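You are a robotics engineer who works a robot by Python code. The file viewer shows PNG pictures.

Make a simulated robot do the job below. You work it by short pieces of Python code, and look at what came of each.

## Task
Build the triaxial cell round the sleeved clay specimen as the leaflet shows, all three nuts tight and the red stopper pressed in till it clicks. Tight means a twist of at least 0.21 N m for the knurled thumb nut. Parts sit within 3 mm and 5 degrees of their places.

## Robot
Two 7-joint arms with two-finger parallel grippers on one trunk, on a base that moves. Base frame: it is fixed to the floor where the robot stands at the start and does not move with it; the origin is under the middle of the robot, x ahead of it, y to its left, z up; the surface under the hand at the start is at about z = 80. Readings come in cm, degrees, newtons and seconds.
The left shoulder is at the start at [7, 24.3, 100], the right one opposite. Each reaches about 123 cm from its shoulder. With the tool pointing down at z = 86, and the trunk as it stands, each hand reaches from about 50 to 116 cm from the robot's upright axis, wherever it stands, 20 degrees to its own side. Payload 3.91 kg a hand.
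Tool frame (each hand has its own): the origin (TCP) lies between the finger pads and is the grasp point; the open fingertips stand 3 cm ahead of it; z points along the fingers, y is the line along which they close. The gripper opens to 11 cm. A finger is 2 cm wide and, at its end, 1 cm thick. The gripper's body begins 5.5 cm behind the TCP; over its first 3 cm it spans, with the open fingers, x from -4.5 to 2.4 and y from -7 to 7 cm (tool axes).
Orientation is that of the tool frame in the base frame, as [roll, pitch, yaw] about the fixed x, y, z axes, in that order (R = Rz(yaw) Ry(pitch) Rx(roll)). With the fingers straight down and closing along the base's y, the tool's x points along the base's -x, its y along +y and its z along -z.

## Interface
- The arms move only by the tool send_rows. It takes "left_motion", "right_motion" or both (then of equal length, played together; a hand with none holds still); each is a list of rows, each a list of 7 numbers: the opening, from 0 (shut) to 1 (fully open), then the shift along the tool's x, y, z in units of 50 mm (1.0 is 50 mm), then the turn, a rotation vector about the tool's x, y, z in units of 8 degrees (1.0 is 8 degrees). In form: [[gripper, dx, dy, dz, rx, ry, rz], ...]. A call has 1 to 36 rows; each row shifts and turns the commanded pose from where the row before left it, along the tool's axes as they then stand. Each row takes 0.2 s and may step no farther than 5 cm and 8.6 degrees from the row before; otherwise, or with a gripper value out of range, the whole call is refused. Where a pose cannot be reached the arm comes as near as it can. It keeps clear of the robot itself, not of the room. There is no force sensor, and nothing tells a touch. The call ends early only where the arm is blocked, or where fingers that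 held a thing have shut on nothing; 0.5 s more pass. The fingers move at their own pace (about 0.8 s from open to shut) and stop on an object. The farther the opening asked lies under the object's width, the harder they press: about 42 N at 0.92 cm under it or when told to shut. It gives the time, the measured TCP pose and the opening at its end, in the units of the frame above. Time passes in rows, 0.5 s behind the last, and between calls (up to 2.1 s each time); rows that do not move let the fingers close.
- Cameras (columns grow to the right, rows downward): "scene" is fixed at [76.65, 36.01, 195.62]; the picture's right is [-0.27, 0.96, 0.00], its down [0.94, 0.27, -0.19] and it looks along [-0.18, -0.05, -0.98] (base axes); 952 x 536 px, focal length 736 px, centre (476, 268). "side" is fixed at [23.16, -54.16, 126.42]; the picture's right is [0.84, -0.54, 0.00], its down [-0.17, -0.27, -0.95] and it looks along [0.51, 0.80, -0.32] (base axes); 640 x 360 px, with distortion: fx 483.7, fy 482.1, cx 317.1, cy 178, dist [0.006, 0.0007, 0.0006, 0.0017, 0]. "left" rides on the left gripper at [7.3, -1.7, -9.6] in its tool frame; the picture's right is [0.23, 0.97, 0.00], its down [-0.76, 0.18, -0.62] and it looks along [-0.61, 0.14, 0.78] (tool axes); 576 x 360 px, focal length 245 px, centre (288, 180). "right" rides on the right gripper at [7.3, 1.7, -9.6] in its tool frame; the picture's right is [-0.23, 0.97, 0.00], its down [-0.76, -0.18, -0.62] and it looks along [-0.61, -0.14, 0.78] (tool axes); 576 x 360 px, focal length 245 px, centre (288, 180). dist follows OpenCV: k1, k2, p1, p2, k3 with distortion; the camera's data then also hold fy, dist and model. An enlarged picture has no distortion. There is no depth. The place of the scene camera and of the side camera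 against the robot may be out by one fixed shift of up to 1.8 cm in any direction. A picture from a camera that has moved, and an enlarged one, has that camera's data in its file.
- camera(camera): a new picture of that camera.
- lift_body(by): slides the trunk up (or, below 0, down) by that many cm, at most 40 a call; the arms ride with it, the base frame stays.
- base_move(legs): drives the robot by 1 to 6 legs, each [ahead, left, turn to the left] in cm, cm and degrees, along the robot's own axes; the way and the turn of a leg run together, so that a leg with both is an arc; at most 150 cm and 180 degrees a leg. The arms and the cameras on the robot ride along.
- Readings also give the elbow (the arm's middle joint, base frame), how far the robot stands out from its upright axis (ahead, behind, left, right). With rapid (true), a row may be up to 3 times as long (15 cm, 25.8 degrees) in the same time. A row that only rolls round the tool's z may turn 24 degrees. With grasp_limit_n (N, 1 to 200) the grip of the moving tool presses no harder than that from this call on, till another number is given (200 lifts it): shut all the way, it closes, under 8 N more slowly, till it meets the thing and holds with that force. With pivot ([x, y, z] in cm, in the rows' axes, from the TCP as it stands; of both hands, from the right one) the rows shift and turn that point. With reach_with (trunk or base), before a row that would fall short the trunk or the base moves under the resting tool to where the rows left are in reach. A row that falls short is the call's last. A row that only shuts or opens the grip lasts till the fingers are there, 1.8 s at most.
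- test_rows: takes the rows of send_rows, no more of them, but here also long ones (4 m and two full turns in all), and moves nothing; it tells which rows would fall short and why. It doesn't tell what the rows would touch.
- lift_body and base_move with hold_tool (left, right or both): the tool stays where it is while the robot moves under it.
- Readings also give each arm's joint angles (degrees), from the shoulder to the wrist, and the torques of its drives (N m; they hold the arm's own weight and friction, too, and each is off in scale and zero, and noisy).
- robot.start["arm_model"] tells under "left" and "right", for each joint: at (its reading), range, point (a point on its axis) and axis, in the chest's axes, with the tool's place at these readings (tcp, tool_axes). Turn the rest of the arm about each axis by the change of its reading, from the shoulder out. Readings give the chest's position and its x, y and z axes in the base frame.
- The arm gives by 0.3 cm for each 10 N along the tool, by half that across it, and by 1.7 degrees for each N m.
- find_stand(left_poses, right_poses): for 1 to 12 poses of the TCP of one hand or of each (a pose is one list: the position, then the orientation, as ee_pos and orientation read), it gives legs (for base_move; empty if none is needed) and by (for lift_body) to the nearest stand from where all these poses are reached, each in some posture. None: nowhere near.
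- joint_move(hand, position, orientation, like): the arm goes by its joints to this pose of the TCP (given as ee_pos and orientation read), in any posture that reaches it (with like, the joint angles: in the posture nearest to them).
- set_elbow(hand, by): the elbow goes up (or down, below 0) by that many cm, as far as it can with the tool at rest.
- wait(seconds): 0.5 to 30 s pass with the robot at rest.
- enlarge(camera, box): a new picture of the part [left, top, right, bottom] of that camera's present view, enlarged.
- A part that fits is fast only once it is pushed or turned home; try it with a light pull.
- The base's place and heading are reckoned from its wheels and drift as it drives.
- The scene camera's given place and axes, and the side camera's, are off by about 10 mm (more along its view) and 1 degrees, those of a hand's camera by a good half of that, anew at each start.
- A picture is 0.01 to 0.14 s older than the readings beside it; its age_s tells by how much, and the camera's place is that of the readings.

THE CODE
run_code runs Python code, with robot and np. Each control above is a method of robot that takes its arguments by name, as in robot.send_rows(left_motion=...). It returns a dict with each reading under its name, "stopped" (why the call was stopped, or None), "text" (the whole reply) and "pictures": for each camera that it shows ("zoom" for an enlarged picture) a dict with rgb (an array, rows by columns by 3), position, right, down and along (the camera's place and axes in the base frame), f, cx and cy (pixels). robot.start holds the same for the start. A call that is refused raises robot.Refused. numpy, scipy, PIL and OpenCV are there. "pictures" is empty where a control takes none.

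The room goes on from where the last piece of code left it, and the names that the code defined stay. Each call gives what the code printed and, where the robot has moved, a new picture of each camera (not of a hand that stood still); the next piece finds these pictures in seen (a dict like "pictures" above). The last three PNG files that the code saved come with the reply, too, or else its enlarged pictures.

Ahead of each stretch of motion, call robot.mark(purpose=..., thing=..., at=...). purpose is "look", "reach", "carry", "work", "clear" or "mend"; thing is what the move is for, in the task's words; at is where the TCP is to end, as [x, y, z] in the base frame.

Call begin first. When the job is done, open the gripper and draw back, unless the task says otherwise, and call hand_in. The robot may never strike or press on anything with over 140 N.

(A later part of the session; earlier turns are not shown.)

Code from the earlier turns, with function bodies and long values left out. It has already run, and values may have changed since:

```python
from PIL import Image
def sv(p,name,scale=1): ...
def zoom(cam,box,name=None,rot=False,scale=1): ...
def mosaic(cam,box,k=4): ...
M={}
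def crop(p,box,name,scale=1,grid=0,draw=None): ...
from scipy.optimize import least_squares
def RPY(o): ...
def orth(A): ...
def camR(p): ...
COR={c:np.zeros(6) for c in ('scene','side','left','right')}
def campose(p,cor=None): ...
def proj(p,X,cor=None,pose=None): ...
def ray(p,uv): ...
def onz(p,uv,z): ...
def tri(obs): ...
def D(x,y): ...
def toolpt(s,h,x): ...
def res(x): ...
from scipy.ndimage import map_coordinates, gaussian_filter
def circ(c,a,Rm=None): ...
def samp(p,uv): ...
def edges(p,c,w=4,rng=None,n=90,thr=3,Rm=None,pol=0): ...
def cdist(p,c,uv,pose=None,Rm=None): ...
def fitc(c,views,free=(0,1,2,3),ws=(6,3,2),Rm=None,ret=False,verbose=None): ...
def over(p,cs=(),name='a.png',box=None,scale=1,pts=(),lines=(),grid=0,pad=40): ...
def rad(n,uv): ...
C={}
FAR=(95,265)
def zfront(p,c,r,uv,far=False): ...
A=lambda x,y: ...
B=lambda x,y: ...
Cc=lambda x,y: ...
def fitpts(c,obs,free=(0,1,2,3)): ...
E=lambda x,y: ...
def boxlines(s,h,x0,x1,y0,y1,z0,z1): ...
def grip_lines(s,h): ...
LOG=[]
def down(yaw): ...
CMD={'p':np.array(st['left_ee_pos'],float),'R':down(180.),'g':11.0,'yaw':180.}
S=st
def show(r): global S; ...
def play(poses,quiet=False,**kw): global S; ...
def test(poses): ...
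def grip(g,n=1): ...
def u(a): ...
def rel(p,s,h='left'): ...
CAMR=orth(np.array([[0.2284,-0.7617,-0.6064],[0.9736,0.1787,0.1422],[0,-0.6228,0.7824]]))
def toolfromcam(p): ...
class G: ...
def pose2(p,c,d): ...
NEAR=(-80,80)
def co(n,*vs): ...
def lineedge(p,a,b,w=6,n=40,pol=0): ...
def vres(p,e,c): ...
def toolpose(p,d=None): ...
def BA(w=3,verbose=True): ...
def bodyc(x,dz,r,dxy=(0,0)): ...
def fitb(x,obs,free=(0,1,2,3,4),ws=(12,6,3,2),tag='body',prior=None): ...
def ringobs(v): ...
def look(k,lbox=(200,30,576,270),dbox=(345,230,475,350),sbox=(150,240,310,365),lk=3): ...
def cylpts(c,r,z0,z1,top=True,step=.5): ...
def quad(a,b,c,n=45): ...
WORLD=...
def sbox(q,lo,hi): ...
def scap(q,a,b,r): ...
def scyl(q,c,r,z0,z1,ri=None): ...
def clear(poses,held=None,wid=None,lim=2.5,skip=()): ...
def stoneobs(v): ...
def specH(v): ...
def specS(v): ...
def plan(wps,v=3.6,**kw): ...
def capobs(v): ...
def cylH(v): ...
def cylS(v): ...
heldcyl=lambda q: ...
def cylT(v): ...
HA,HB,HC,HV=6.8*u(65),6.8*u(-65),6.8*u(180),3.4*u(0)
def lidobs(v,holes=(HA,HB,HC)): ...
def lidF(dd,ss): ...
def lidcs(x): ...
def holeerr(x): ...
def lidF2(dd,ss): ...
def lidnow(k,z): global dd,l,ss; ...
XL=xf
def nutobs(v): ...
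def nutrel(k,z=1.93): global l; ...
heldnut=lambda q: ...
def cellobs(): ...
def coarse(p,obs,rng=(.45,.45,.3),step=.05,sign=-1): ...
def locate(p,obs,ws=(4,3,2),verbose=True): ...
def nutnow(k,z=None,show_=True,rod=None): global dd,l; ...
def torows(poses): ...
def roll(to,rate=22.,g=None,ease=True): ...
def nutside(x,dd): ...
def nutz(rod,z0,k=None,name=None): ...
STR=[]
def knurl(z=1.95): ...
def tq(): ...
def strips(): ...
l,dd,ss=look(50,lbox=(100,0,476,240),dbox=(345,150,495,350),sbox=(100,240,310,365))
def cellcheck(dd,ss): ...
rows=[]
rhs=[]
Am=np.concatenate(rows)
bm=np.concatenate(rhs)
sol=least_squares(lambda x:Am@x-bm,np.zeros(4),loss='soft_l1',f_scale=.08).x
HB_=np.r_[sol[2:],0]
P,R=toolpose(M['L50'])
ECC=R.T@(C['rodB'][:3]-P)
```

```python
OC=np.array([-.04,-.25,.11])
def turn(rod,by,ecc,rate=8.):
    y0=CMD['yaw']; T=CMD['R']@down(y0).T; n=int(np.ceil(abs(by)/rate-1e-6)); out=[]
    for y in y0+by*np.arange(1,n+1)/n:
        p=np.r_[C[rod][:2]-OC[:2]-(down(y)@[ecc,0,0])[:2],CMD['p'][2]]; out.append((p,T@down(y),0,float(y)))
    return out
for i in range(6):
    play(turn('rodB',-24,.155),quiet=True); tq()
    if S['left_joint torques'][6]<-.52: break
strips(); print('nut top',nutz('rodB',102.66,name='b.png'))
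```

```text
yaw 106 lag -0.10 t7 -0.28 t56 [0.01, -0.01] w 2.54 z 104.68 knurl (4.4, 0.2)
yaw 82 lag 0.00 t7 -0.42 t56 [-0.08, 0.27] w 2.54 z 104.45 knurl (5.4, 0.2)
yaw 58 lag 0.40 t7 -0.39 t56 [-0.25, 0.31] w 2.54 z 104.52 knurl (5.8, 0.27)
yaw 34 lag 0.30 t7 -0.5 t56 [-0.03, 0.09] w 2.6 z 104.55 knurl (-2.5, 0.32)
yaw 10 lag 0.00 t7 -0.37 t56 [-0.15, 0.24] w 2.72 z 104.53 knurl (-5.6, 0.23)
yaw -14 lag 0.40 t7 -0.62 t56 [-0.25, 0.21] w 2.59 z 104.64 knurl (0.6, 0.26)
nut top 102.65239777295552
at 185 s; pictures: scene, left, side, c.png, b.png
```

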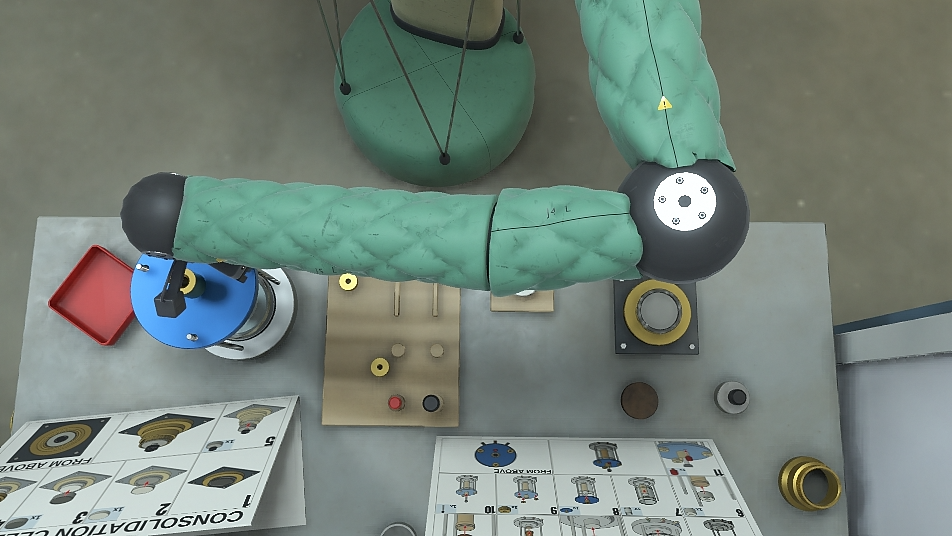

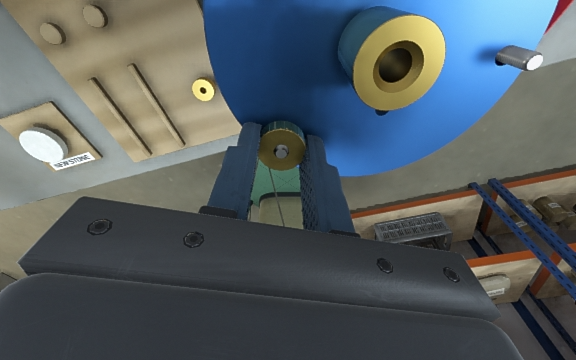

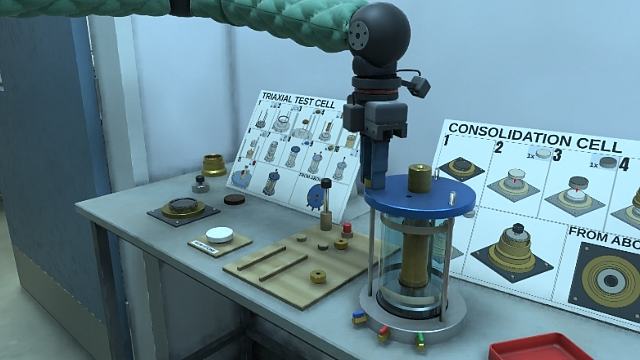

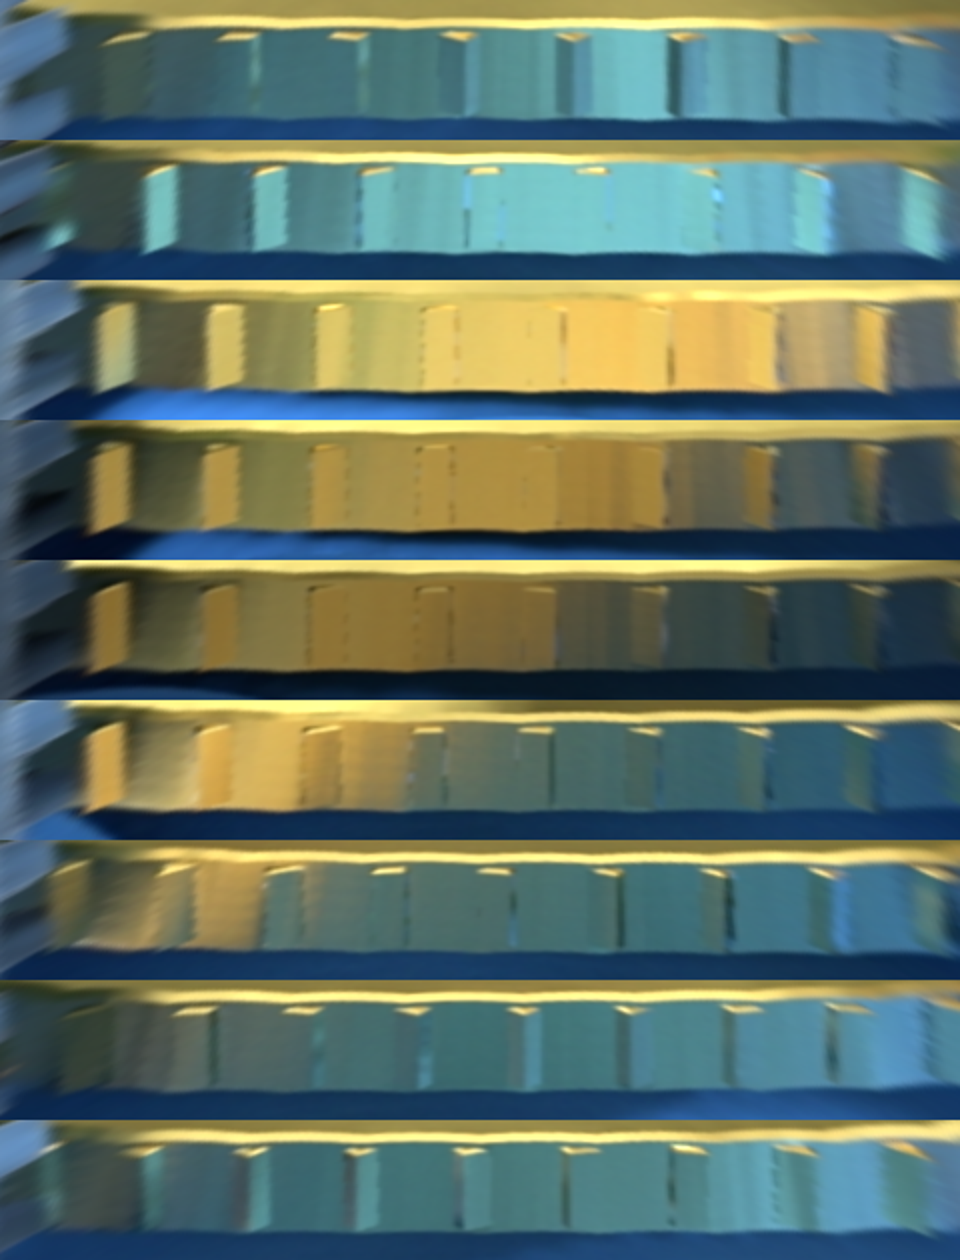

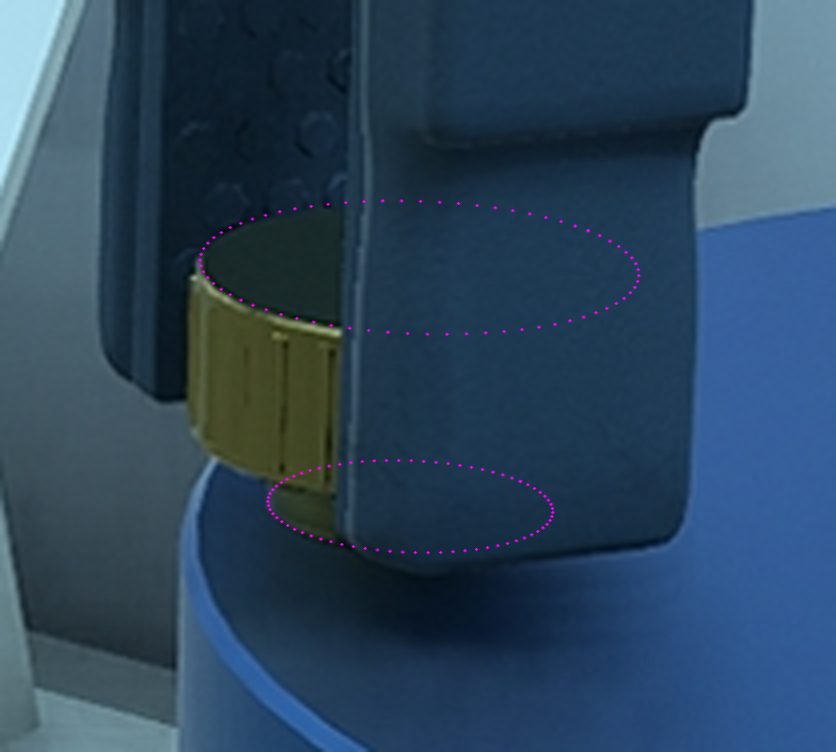

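```python
import inspect
robot.mark(purpose='work',thing='first knurled nut',at=[float(a) for a in CMD['p']])
STR.clear(); tq()
play(turn('rodB',-12,.155,rate=4),quiet=True,grasp_limit_n=200); tq()
play(turn('rodB',-12,.155,rate=4),quiet=True); tq()
strips()
```

```text
yaw -14 lag 0.40 t7 -0.62 t56 [-0.25, 0.21] w 2.59 z 104.64 knurl (0.9, 0.26)
yaw -26 lag 0.50 t7 -0.71 t56 [0.01, 0.06] w 2.58 z 104.64 knurl (3.4, 0.33)
yaw -38 lag 0.50 t7 -0.62 t56 [0.18, 0.73] w 2.61 z 104.68 knurl (5.0, 0.31)
at 188 s; pictures: scene, left, side, c.png
```

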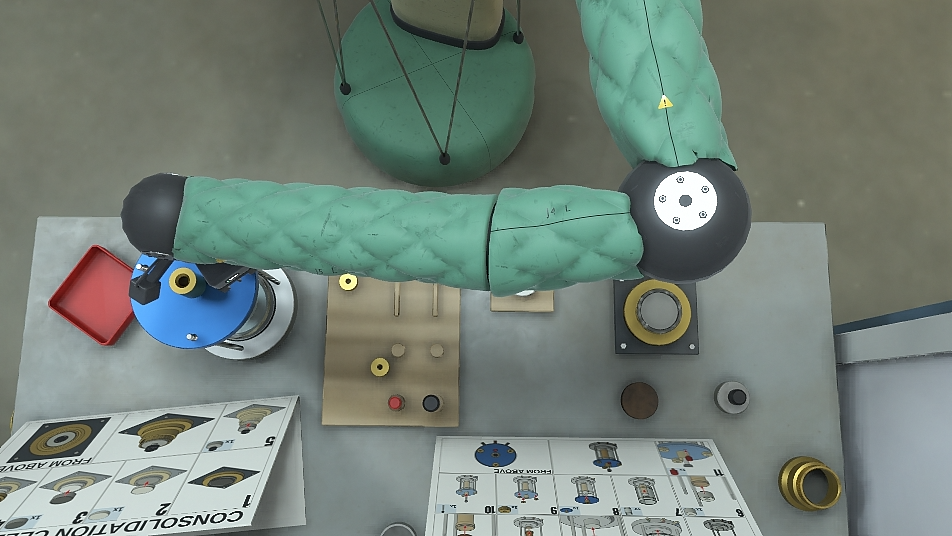

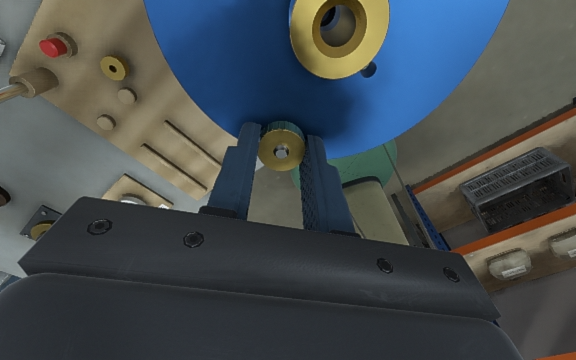

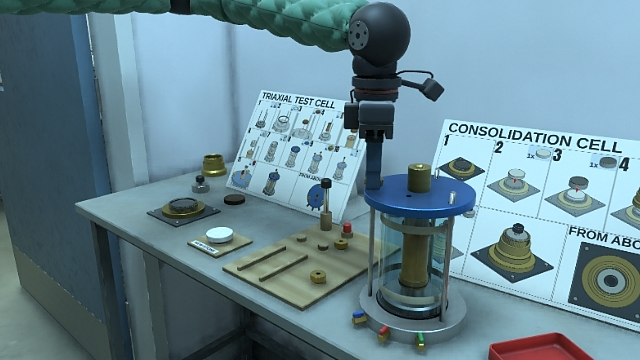

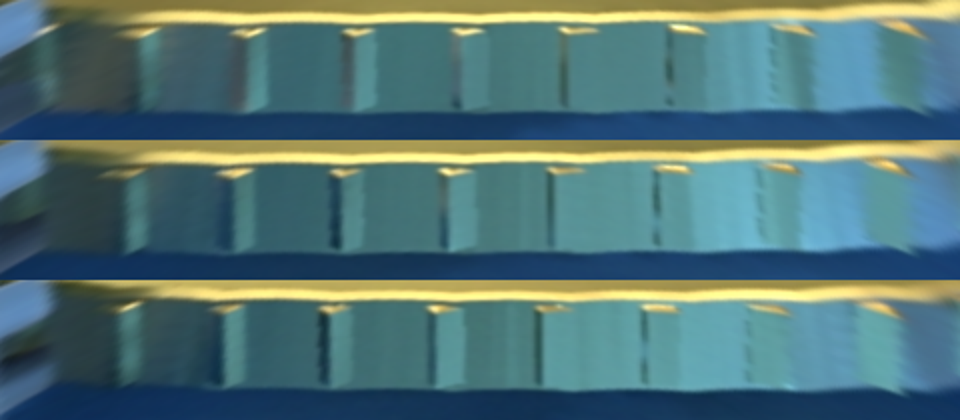

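```python
for i in range(4):
    r=robot.camera(camera='left'); print([ (k,r[k]) for k in r if 'torq' in k and 'left' in k], r.get('left_orientation'), r.get('time_s'))
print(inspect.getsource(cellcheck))
l,dd,ss=look(51,lbox=(100,0,476,240),dbox=(345,130,495,350),sbox=(100,240,310,365))
try: print(cellcheck(dd,ss))
except Exception as e: print(e)
print(nutz('rodB',102.65))
print([ (round(a['left_orientation'][2],1),a['left_joint torques'][6]) for a in LOG[-20:]] if isinstance(LOG[-1],dict) else LOG[-5:])
```

```text
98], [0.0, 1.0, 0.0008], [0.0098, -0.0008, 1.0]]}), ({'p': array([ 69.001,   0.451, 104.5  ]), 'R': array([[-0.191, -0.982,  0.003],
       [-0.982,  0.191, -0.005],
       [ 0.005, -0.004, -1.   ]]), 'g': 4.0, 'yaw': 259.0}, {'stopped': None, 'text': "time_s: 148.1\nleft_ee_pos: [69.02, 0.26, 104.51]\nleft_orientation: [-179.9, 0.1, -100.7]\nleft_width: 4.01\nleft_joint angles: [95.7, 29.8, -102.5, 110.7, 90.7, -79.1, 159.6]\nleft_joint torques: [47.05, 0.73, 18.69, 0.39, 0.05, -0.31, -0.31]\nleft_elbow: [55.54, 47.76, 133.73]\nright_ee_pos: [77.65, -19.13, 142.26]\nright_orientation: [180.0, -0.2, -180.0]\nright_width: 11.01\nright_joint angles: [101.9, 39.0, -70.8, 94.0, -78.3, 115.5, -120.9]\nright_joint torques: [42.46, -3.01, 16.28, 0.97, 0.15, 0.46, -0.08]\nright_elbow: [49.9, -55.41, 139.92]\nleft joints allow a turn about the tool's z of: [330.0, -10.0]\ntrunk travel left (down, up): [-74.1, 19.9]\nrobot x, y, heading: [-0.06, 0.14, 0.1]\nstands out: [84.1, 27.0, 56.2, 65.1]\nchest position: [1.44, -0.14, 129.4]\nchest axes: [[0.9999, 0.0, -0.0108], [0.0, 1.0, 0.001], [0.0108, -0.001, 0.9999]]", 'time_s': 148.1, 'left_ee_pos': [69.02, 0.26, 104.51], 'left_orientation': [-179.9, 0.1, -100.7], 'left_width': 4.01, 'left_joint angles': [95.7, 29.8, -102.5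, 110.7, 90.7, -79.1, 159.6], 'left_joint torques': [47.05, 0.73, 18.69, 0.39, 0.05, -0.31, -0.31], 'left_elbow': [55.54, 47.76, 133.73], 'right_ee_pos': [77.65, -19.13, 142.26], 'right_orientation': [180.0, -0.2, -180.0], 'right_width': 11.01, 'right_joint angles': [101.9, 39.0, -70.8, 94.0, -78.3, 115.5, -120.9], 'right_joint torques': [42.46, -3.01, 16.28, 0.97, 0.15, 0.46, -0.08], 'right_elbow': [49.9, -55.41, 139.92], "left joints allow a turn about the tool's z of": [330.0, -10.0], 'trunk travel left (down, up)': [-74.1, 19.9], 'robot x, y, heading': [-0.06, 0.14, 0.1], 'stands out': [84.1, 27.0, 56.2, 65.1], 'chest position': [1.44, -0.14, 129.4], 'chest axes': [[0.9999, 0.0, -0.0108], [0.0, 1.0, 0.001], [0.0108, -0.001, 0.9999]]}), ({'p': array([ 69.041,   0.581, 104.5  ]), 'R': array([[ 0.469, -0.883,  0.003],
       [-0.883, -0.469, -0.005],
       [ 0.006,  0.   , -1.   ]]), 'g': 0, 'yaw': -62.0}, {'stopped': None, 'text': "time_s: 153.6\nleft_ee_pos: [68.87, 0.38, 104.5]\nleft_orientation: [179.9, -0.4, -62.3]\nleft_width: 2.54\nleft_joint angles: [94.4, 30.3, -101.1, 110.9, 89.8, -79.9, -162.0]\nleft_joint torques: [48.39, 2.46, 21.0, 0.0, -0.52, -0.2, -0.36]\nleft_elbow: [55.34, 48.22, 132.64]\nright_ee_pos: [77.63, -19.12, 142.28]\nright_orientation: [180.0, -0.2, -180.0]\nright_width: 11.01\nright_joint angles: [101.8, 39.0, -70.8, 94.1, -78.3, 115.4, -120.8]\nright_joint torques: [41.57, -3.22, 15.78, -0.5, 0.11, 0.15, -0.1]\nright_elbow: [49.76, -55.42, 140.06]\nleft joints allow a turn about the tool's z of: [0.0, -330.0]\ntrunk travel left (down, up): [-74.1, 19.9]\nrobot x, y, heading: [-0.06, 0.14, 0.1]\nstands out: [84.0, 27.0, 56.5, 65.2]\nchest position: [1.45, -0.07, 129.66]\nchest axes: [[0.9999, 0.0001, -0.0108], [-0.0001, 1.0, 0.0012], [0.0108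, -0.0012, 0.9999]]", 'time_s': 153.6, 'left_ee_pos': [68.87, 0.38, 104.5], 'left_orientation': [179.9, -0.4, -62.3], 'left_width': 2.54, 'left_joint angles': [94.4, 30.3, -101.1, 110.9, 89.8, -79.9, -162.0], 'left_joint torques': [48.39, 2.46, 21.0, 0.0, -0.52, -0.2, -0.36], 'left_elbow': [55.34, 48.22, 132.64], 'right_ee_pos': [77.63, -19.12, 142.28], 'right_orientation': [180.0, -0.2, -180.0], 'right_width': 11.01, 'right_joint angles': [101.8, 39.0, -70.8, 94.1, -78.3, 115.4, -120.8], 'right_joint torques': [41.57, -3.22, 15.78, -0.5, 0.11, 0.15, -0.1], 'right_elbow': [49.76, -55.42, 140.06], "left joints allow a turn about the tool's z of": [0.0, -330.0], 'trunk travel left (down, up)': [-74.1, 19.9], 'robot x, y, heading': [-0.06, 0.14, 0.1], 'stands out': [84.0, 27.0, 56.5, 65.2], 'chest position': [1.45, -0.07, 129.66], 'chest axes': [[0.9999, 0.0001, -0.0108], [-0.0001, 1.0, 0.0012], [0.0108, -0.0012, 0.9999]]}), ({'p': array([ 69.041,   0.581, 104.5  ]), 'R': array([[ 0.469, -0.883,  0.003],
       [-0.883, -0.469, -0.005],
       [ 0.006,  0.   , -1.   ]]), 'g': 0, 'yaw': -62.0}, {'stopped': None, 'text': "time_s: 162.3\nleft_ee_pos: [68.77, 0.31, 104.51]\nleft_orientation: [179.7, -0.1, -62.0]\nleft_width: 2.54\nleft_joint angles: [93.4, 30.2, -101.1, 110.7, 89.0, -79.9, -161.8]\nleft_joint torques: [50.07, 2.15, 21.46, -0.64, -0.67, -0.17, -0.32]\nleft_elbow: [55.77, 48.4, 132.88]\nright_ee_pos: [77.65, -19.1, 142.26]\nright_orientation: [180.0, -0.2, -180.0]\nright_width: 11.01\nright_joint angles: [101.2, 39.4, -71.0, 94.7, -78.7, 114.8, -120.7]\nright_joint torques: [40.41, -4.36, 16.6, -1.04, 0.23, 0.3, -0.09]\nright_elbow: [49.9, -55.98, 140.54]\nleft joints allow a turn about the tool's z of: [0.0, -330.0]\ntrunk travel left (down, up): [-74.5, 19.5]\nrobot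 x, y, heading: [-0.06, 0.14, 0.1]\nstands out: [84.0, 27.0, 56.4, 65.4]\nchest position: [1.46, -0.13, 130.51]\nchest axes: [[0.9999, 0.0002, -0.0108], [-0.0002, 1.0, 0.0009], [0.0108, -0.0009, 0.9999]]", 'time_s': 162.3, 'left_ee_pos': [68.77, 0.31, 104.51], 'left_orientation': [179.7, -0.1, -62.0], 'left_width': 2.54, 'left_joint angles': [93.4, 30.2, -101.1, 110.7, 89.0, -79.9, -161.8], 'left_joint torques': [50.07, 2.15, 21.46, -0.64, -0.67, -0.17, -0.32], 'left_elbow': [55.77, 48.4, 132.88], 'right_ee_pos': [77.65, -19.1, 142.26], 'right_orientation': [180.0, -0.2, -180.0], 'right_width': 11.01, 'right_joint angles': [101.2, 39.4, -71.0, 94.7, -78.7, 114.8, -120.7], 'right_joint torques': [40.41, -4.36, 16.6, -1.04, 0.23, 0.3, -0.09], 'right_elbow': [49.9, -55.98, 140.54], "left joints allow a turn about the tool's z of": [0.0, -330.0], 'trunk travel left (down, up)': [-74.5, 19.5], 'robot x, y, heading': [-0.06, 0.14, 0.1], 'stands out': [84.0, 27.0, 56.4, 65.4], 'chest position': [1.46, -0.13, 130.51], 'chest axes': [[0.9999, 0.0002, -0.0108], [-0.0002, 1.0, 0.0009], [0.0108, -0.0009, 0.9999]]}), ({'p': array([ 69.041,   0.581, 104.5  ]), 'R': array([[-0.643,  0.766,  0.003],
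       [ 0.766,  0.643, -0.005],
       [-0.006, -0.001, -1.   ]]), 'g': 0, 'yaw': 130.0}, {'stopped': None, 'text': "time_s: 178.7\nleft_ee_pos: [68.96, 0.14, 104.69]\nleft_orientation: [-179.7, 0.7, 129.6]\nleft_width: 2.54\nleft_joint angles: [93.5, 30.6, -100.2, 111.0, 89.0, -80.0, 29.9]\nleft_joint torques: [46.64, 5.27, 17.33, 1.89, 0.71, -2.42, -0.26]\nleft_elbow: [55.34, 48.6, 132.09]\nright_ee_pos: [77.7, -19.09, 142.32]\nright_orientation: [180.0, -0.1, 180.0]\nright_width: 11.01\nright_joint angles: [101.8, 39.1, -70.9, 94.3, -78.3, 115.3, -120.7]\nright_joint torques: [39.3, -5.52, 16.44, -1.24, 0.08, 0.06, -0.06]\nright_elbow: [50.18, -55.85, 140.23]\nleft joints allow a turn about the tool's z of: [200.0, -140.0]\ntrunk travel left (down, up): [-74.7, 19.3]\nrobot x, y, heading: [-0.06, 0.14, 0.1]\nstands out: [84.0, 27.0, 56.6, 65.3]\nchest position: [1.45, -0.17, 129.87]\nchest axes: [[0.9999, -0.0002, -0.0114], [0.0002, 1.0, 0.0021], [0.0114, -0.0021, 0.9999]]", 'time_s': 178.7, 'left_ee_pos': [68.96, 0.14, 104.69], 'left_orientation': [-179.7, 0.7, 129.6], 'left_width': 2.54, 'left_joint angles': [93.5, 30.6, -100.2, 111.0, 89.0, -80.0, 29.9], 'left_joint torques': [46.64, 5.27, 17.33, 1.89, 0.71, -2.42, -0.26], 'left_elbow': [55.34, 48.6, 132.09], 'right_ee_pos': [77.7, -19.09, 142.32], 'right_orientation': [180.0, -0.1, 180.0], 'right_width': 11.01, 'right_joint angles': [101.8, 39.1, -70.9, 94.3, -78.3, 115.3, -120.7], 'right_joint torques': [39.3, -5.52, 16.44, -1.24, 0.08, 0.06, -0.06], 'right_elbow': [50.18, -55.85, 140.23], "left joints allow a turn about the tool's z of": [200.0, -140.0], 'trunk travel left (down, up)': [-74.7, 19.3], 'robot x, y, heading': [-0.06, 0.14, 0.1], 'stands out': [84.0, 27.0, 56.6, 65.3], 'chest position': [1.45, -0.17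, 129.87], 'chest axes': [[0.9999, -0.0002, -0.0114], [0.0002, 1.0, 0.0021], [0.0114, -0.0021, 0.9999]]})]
at 188 s; pictures: 724_zoom.png, 725_zoom.png, 726_zoom.png
```

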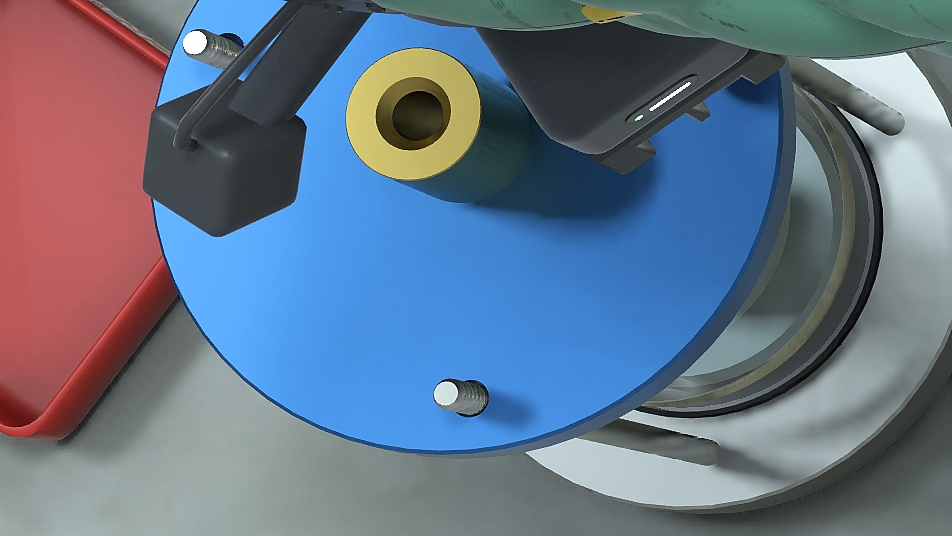

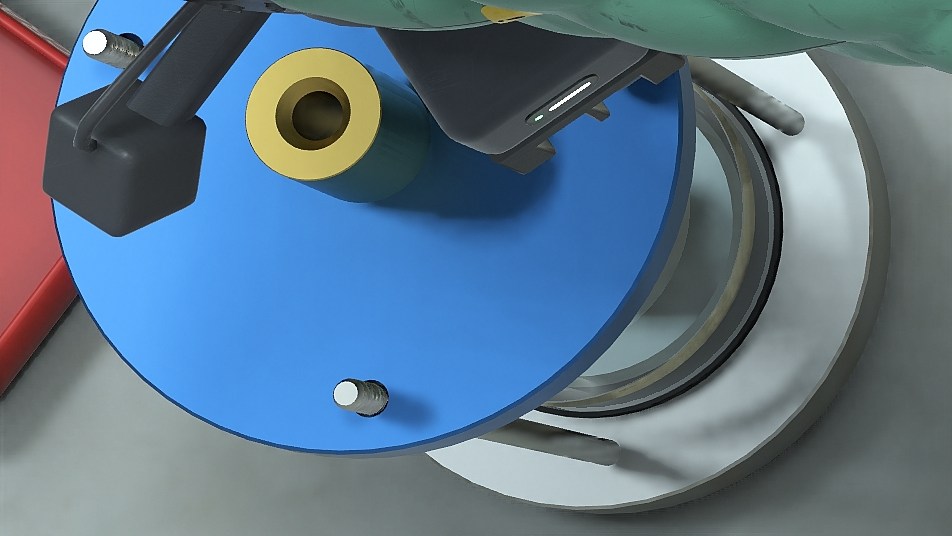

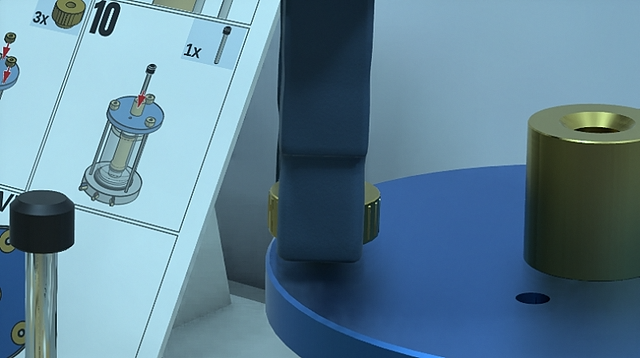

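```python
for i in range(3):
    r=robot.camera(camera='left'); print([ (k,r[k]) for k in r if 'torq' in k and 'left' in k], r.get('left_orientation'), r.get('time_s'))
try: print(cellcheck(dd,ss))
except Exception as e: print(e)
print(nutz('rodB',102.65))
print(list(M.keys())[-30:])
over(ss,[C['plate'],C['rodA'],C['rodC']]+list(lidcs(XL)),'a.png')
```

```text
[] None None
[] None None
[] None None
lid [ 73.945  -4.384 101.181  -0.463  -1.071 202.22 ] [(60, 0.24), (58, 0.53), (60, 0.25), (45, 0.63), (60, 0.08), (38, 0.77)]
[-0.05   0.063  0.132 -0.482 -1.066  0.579]
[-0.003  0.008  0.     0.   ]
None
102.65240209463637
['L38', 'D38', 'S38', 'L39', 'D39', 'S39', 'L40', 'D40', 'S40', 'L41', 'L42', 'L43', 'D43', 'L44', 'D44', 'L45', 'D45', 'L46', 'D46', 'L47', 'D47', 'L48', 'D48', 'L49', 'L50', 'D50', 'S50', 'L51', 'D51', 'S51']
at 188 s; pictures: a.png
```

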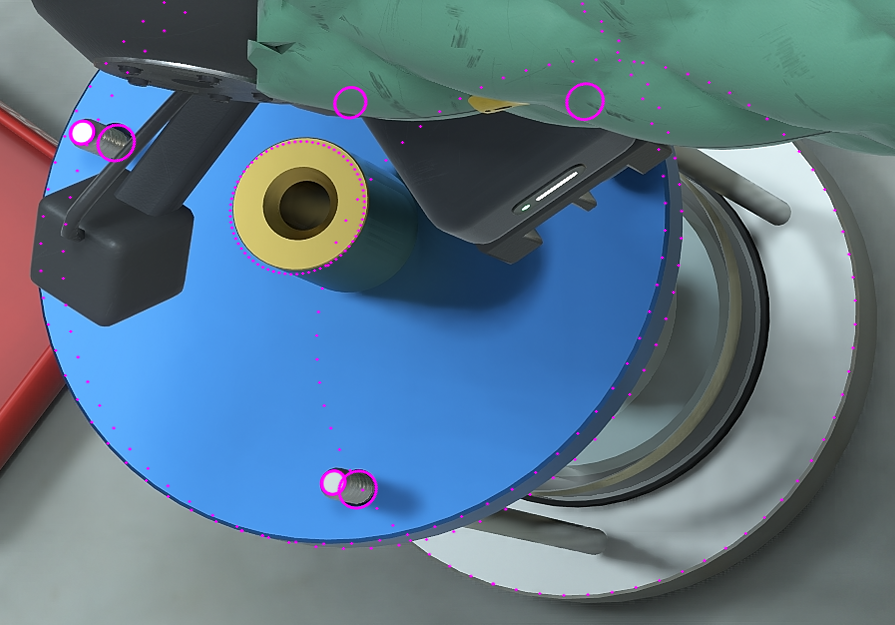

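```python
for k in (39,40,50,51):
    print(k,M['D%d'%k]['S']['time_s'],M['D%d'%k]['S']['left_orientation'])
    try: cellcheck(M['D%d'%k],M['S%d'%k])
    except Exception as e: print(e)
over(dd,list(lidcs(XL)),'a.png',scale=1.2)
sv(l,'b.png',1)
print({k:v for k,v in C.items() if 'cyl' in k})
```

```text
39 122.8 [179.9, -0.1, 34.9]
lid [ 74.038  -4.356 101.025  -0.079   0.021 202.016] [(60, 0.24), (54, 0.53), (55, 0.26), (40, 0.53), (8, 0.41), (44, 0.18)]
[ 0.043  0.092 -0.023 -0.097  0.026  0.374]
[ 0.    -0.007  0.     0.   ]
40 128.4 [-179.9, -0.1, 119.8]
lid [ 73.983  -4.424 101.051   0.351   0.136 202.034] [(60, 0.23), (59, 0.54), (58, 0.24), (59, 0.43), (60, 0.02), (40, 0.97)]
[-0.012  0.023  0.003  0.333  0.141  0.393]
[-0.001 -0.005  0.     0.   ]
50 178.7 [-179.7, 0.7, 129.6]
lid [ 73.97   -4.421 101.052   0.286   0.262 202.214] [(60, 0.17), (57, 0.5), (60, 0.25), (58, 0.29), (60, 0.22), (37, 1.16)]
[-0.024  0.026  0.004  0.268  0.267  0.572]
[-0.004  0.008  0.     0.   ]
51 187.9 [179.8, 0.1, -37.5]
lid [ 73.945  -4.384 101.181  -0.463  -1.071 202.22 ] [(60, 0.24), (58, 0.53), (60, 0.25), (45, 0.63), (60, 0.08), (38, 0.77)]
[-0.05   0.063  0.132 -0.482 -1.066  0.579]
[-0.003  0.008  0.     0.   ]
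{'cyli': array([72.041, 43.692, 96.765,  4.914])}
at 188 s; pictures: a.png, b.png
```

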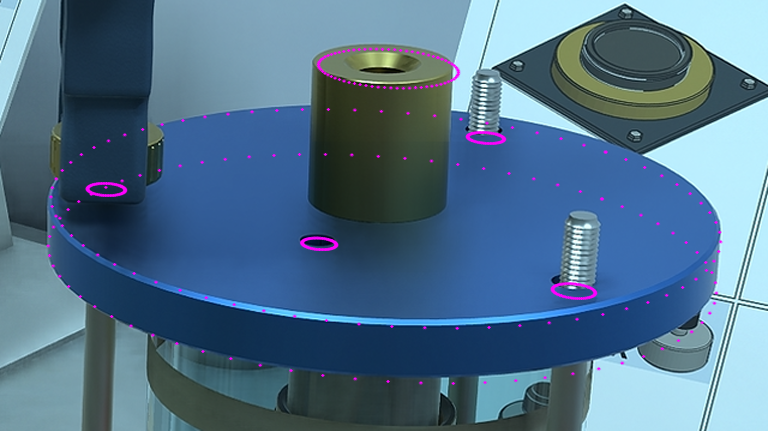

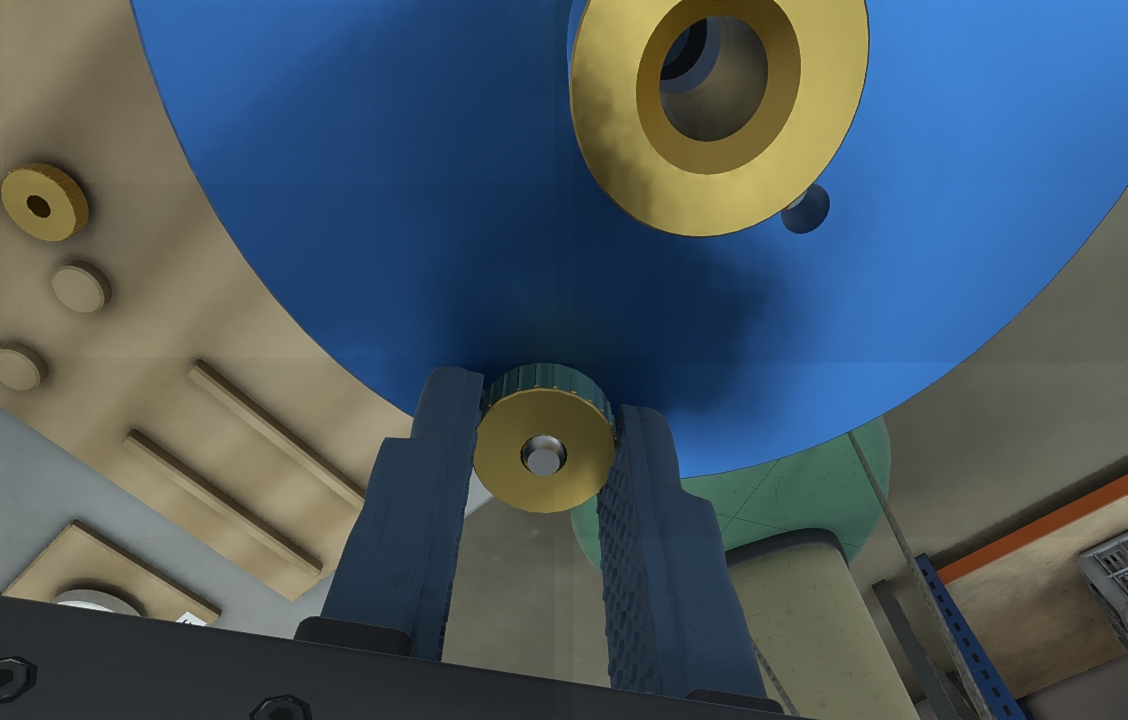

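```python
def lidnow(k=None):
    dd=mosaic('side',(345,130,495,240),5)
    x=XLN.copy()
    for it in range(2):
        x=fitb(x,[(dd,0,.408,None,1,HV),(dd,3.6,1.691,None,0),(dd,3.6,.935,None,0),(dd,-.03,8.171,FAR,0)],free=range(6),ws=(8,4,2),tag=None,prior=[.1,.1,1,3,3,.5])
    print('lid-XL',x-XL)
    if k: M['D%d'%k]=dd
    return x,dd
XLN=np.array([73.945,-4.384,101.181,-0.463,-1.071,202.22])
x,d0=lidnow()
play(turn('rodB',-10,.155,rate=4),quiet=True); tq()
x,d1=lidnow()
strips()
Image.fromarray(np.concatenate([d0['rgb'],d1['rgb']],1)).save('a.png')
```

```text
lid-XL [-0.012  0.07   0.118 -0.806 -1.118  0.205]
yaw -48 lag 0.40 t7 -0.53 t56 [-0.43, 0.88] w 2.59 z 104.69 knurl (5.4, 0.33)
lid-XL [-0.006  0.097  0.157 -1.039 -1.5    0.223]
at 189 s; pictures: scene, left, side, c.png, a.png
```

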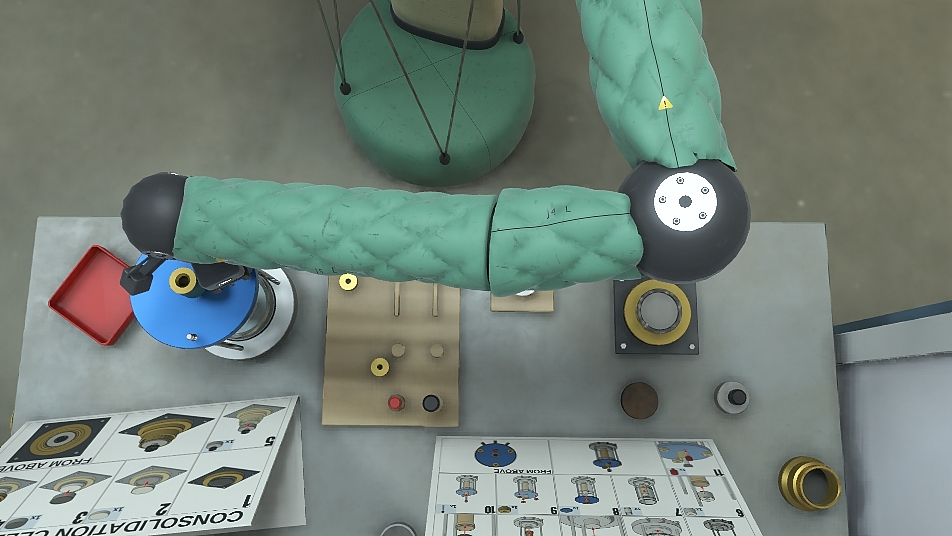

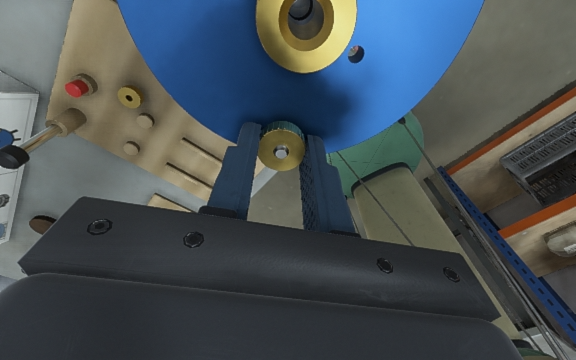

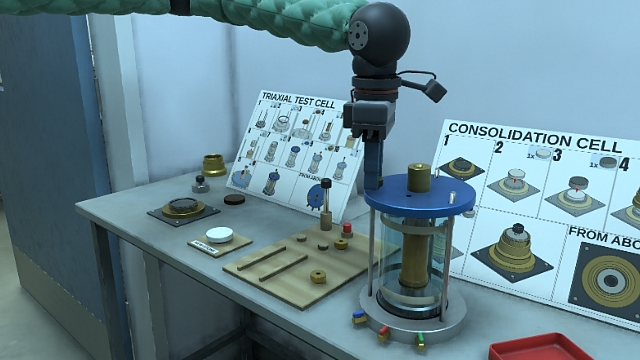

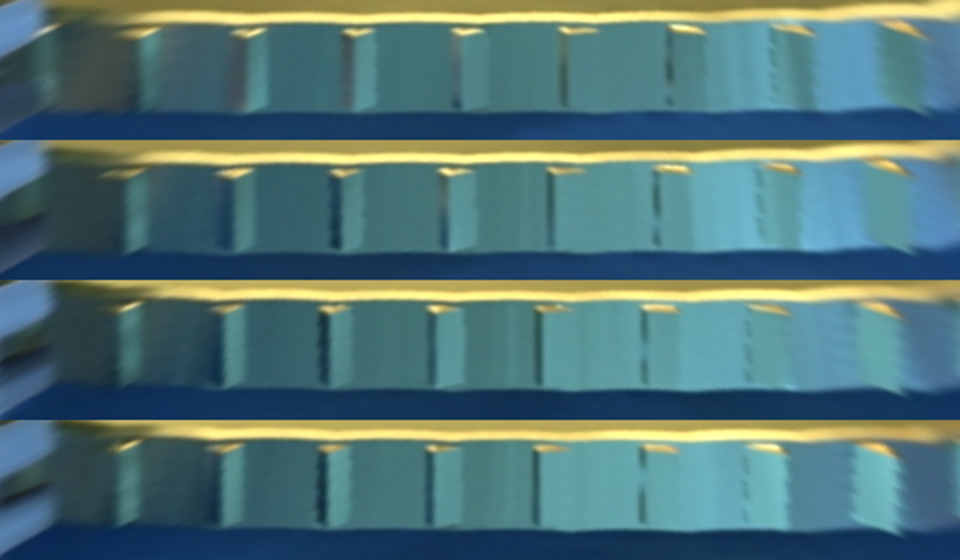

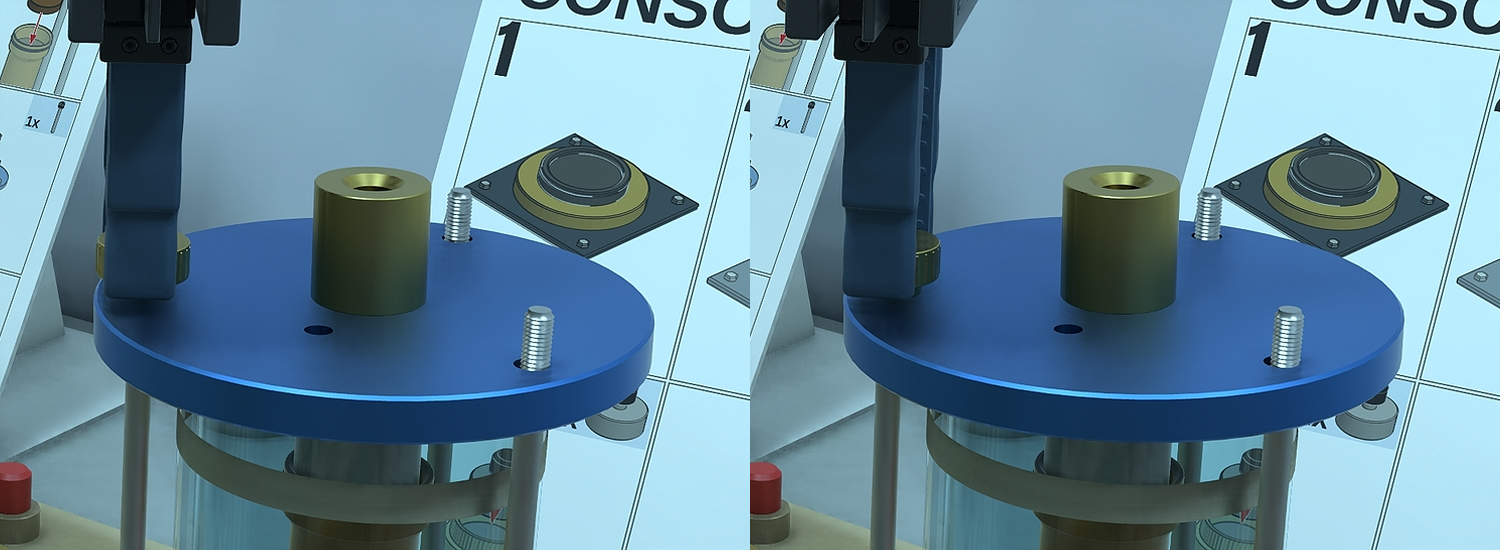

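```python
robot.mark(purpose='mend',thing='first knurled nut',at=[float(a) for a in CMD['p']])
play(turn('rodB',56,.155,rate=8),quiet=True); tq()
XLN=XL.copy()
x,d1=lidnow()
strips()
over(d1,list(lidcs(XL)),'a.png',scale=1.2)
```

```text
yaw 8 lag -0.40 t7 -0.41 t56 [0.69, 0.16] w 2.54 z 104.65 knurl (-4.5, 0.36)
lid-XL [ 0.022  0.07   0.01  -0.137 -0.148  0.231]
at 190 s; pictures: scene, left, side, c.png, a.png
```

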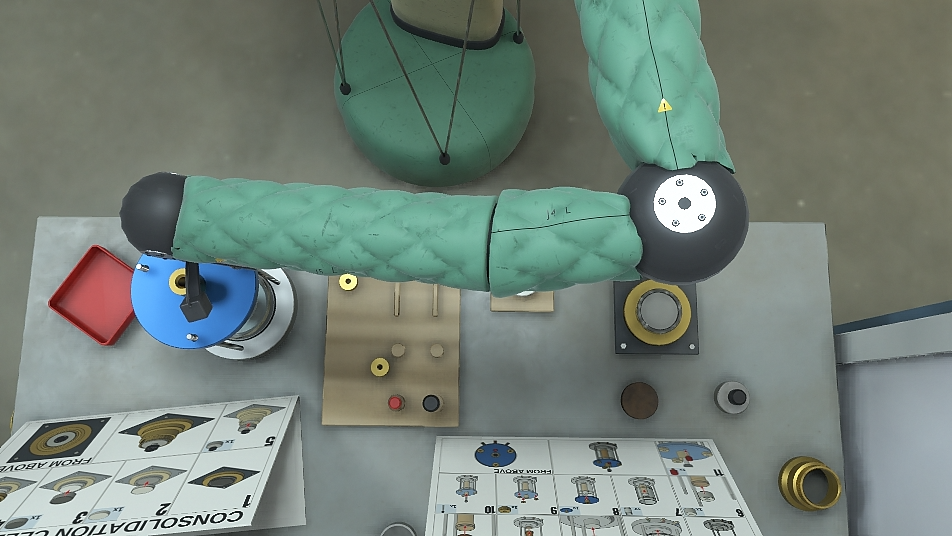

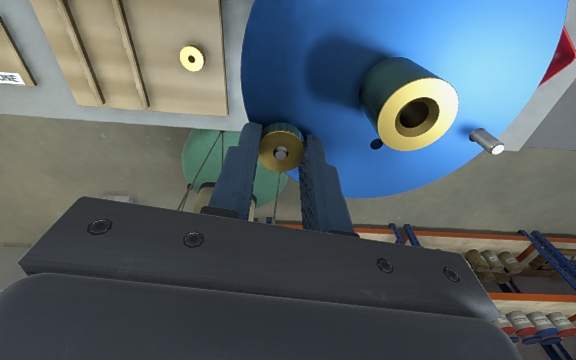

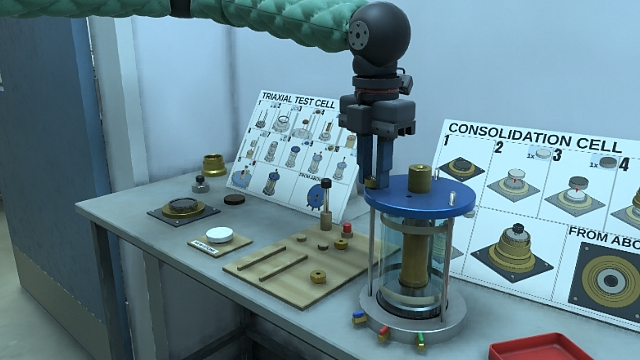

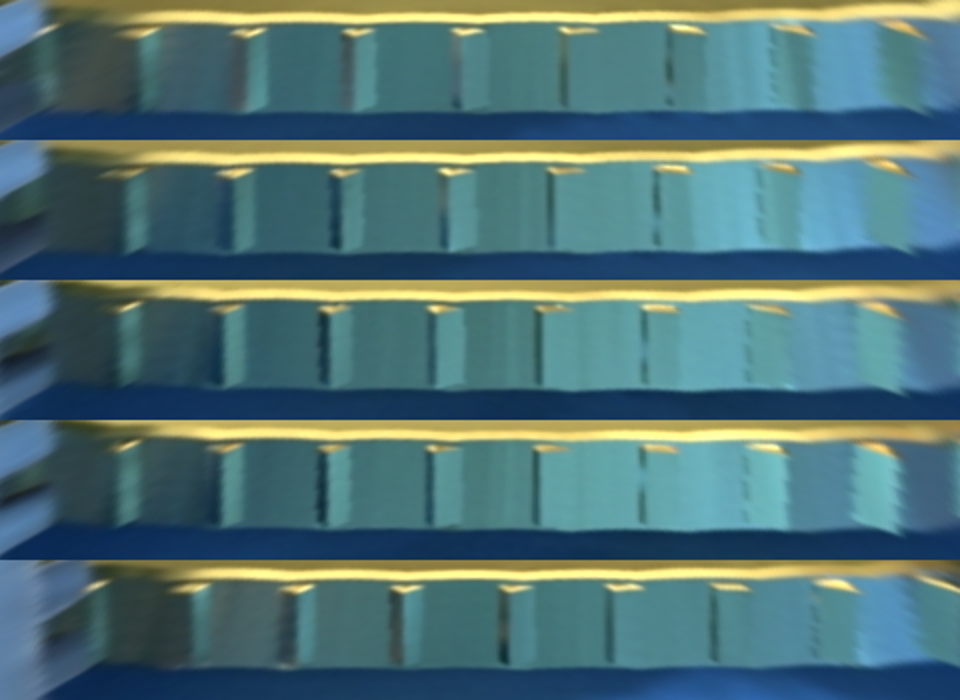

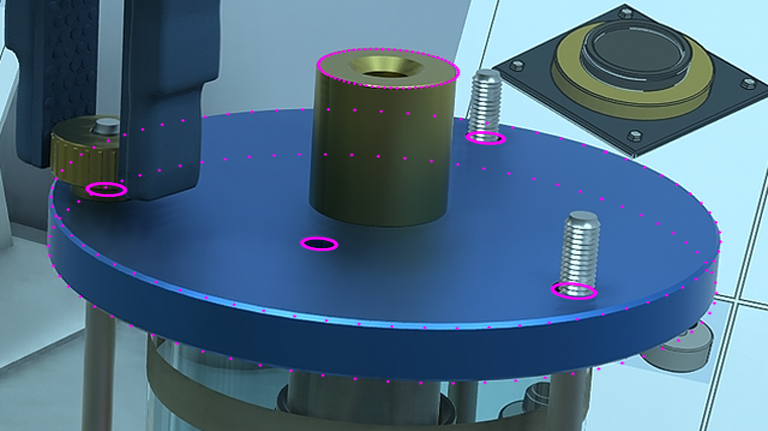

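```python
sb=mosaic('scene',(325,265,455,425),6); db=mosaic('side',(295,170,365,295),6)
for n in ('nut2','nut3','stop','ram'):
    print(n,C[n],C.get(n+'o'))
over(sb,[C[n] for n in ('nut2','nut2o','nut3','nut3o','stop','ram')],'a.png')
over(db,[C[n] for n in ('nut2','nut2o','nut3','nut3o','stop','ram')],'b.png')
print(WORLD.keys())
print([ (a[0]['p'].round(2).tolist(),a[0]['yaw'],a[0]['g'],a[1]['left_ee_pos']) for a in LOG[-16:]])
```

```text
nut2 [65.669 10.637 82.419  0.44 ] [65.67  10.642 82.424  1.374]
nut3 [76.923 19.481 82.405  0.429] [76.928 19.488 82.416  1.372]
stop [81.355 23.47  83.822  0.697] [81.237 23.505 83.613  0.898]
ram [79.694 29.247 92.619  0.9  ] [79.592 29.285 92.025  1.198]
dict_keys(['rodA', 'rodB', 'rodC', 'plate', 'spig', 'ped', 'nut2', 'nut3', 'ram', 'ramh', 'stop', 'stoph', 'post', 'post2', 'leaf1', 'leaf2', 'collar', 'cons', 'rhand', 'spec', 'cap', 'cyl', 'lid', 'bush'])
[([74.02, -4.09, 108.8], np.float64(29.75), np.float64(0.0), [74.02, -4.21, 108.86]), ([73.95, -4.23, 107.6], np.float64(31.849999999999998), np.float64(0.0), [73.8, -4.57, 107.74]), ([73.95, -4.23, 105.03], np.float64(31.849999999999998), np.float64(0.0), [73.92, -4.46, 106.42]), ([73.95, -4.23, 106.15], np.float64(34.05), 0, [73.84, -4.32, 106.3]), ([73.97, -4.2, 104.9], np.float64(35.15), np.float64(0.0), [73.82, -4.39, 105.25]), ([60.84, 9.37, 86.4], np.float64(120.0), np.float64(4.3), [60.75, 9.02, 86.4]), ([60.84, 9.43, 84.25], np.float64(120.0), 0, [60.74, 9.2, 84.33]), ([69.02, 0.32, 107.0], np.float64(258.0), np.float64(0.0), [68.87, 0.13, 106.98]), ([69.04, 0.38, 105.85], np.float64(258.0), np.float64(0.0), [68.97, 0.18, 106.0]), ([69.0, 0.45, 105.15], np.float64(258.0), np.float64(0.0), [68.92, 0.26, 105.34]), ([69.0, 0.45, 104.5], np.float64(258.0), np.float64(0.0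), [68.82, 0.27, 104.99]), ([69.0, 0.45, 104.5], -60.0, np.float64(0.0), [68.77, 0.22, 104.84]), ([69.0, 0.45, 104.5], 259.0, 4.0, [69.02, 0.26, 104.51]), ([69.04, 0.58, 104.5], -62.0, 0, [68.87, 0.38, 104.5]), ([69.04, 0.58, 104.5], -62.0, 0, [68.77, 0.31, 104.51]), ([69.04, 0.58, 104.5], 130.0, 0, [68.96, 0.14, 104.69])]
at 190 s; pictures: a.png, b.png
```

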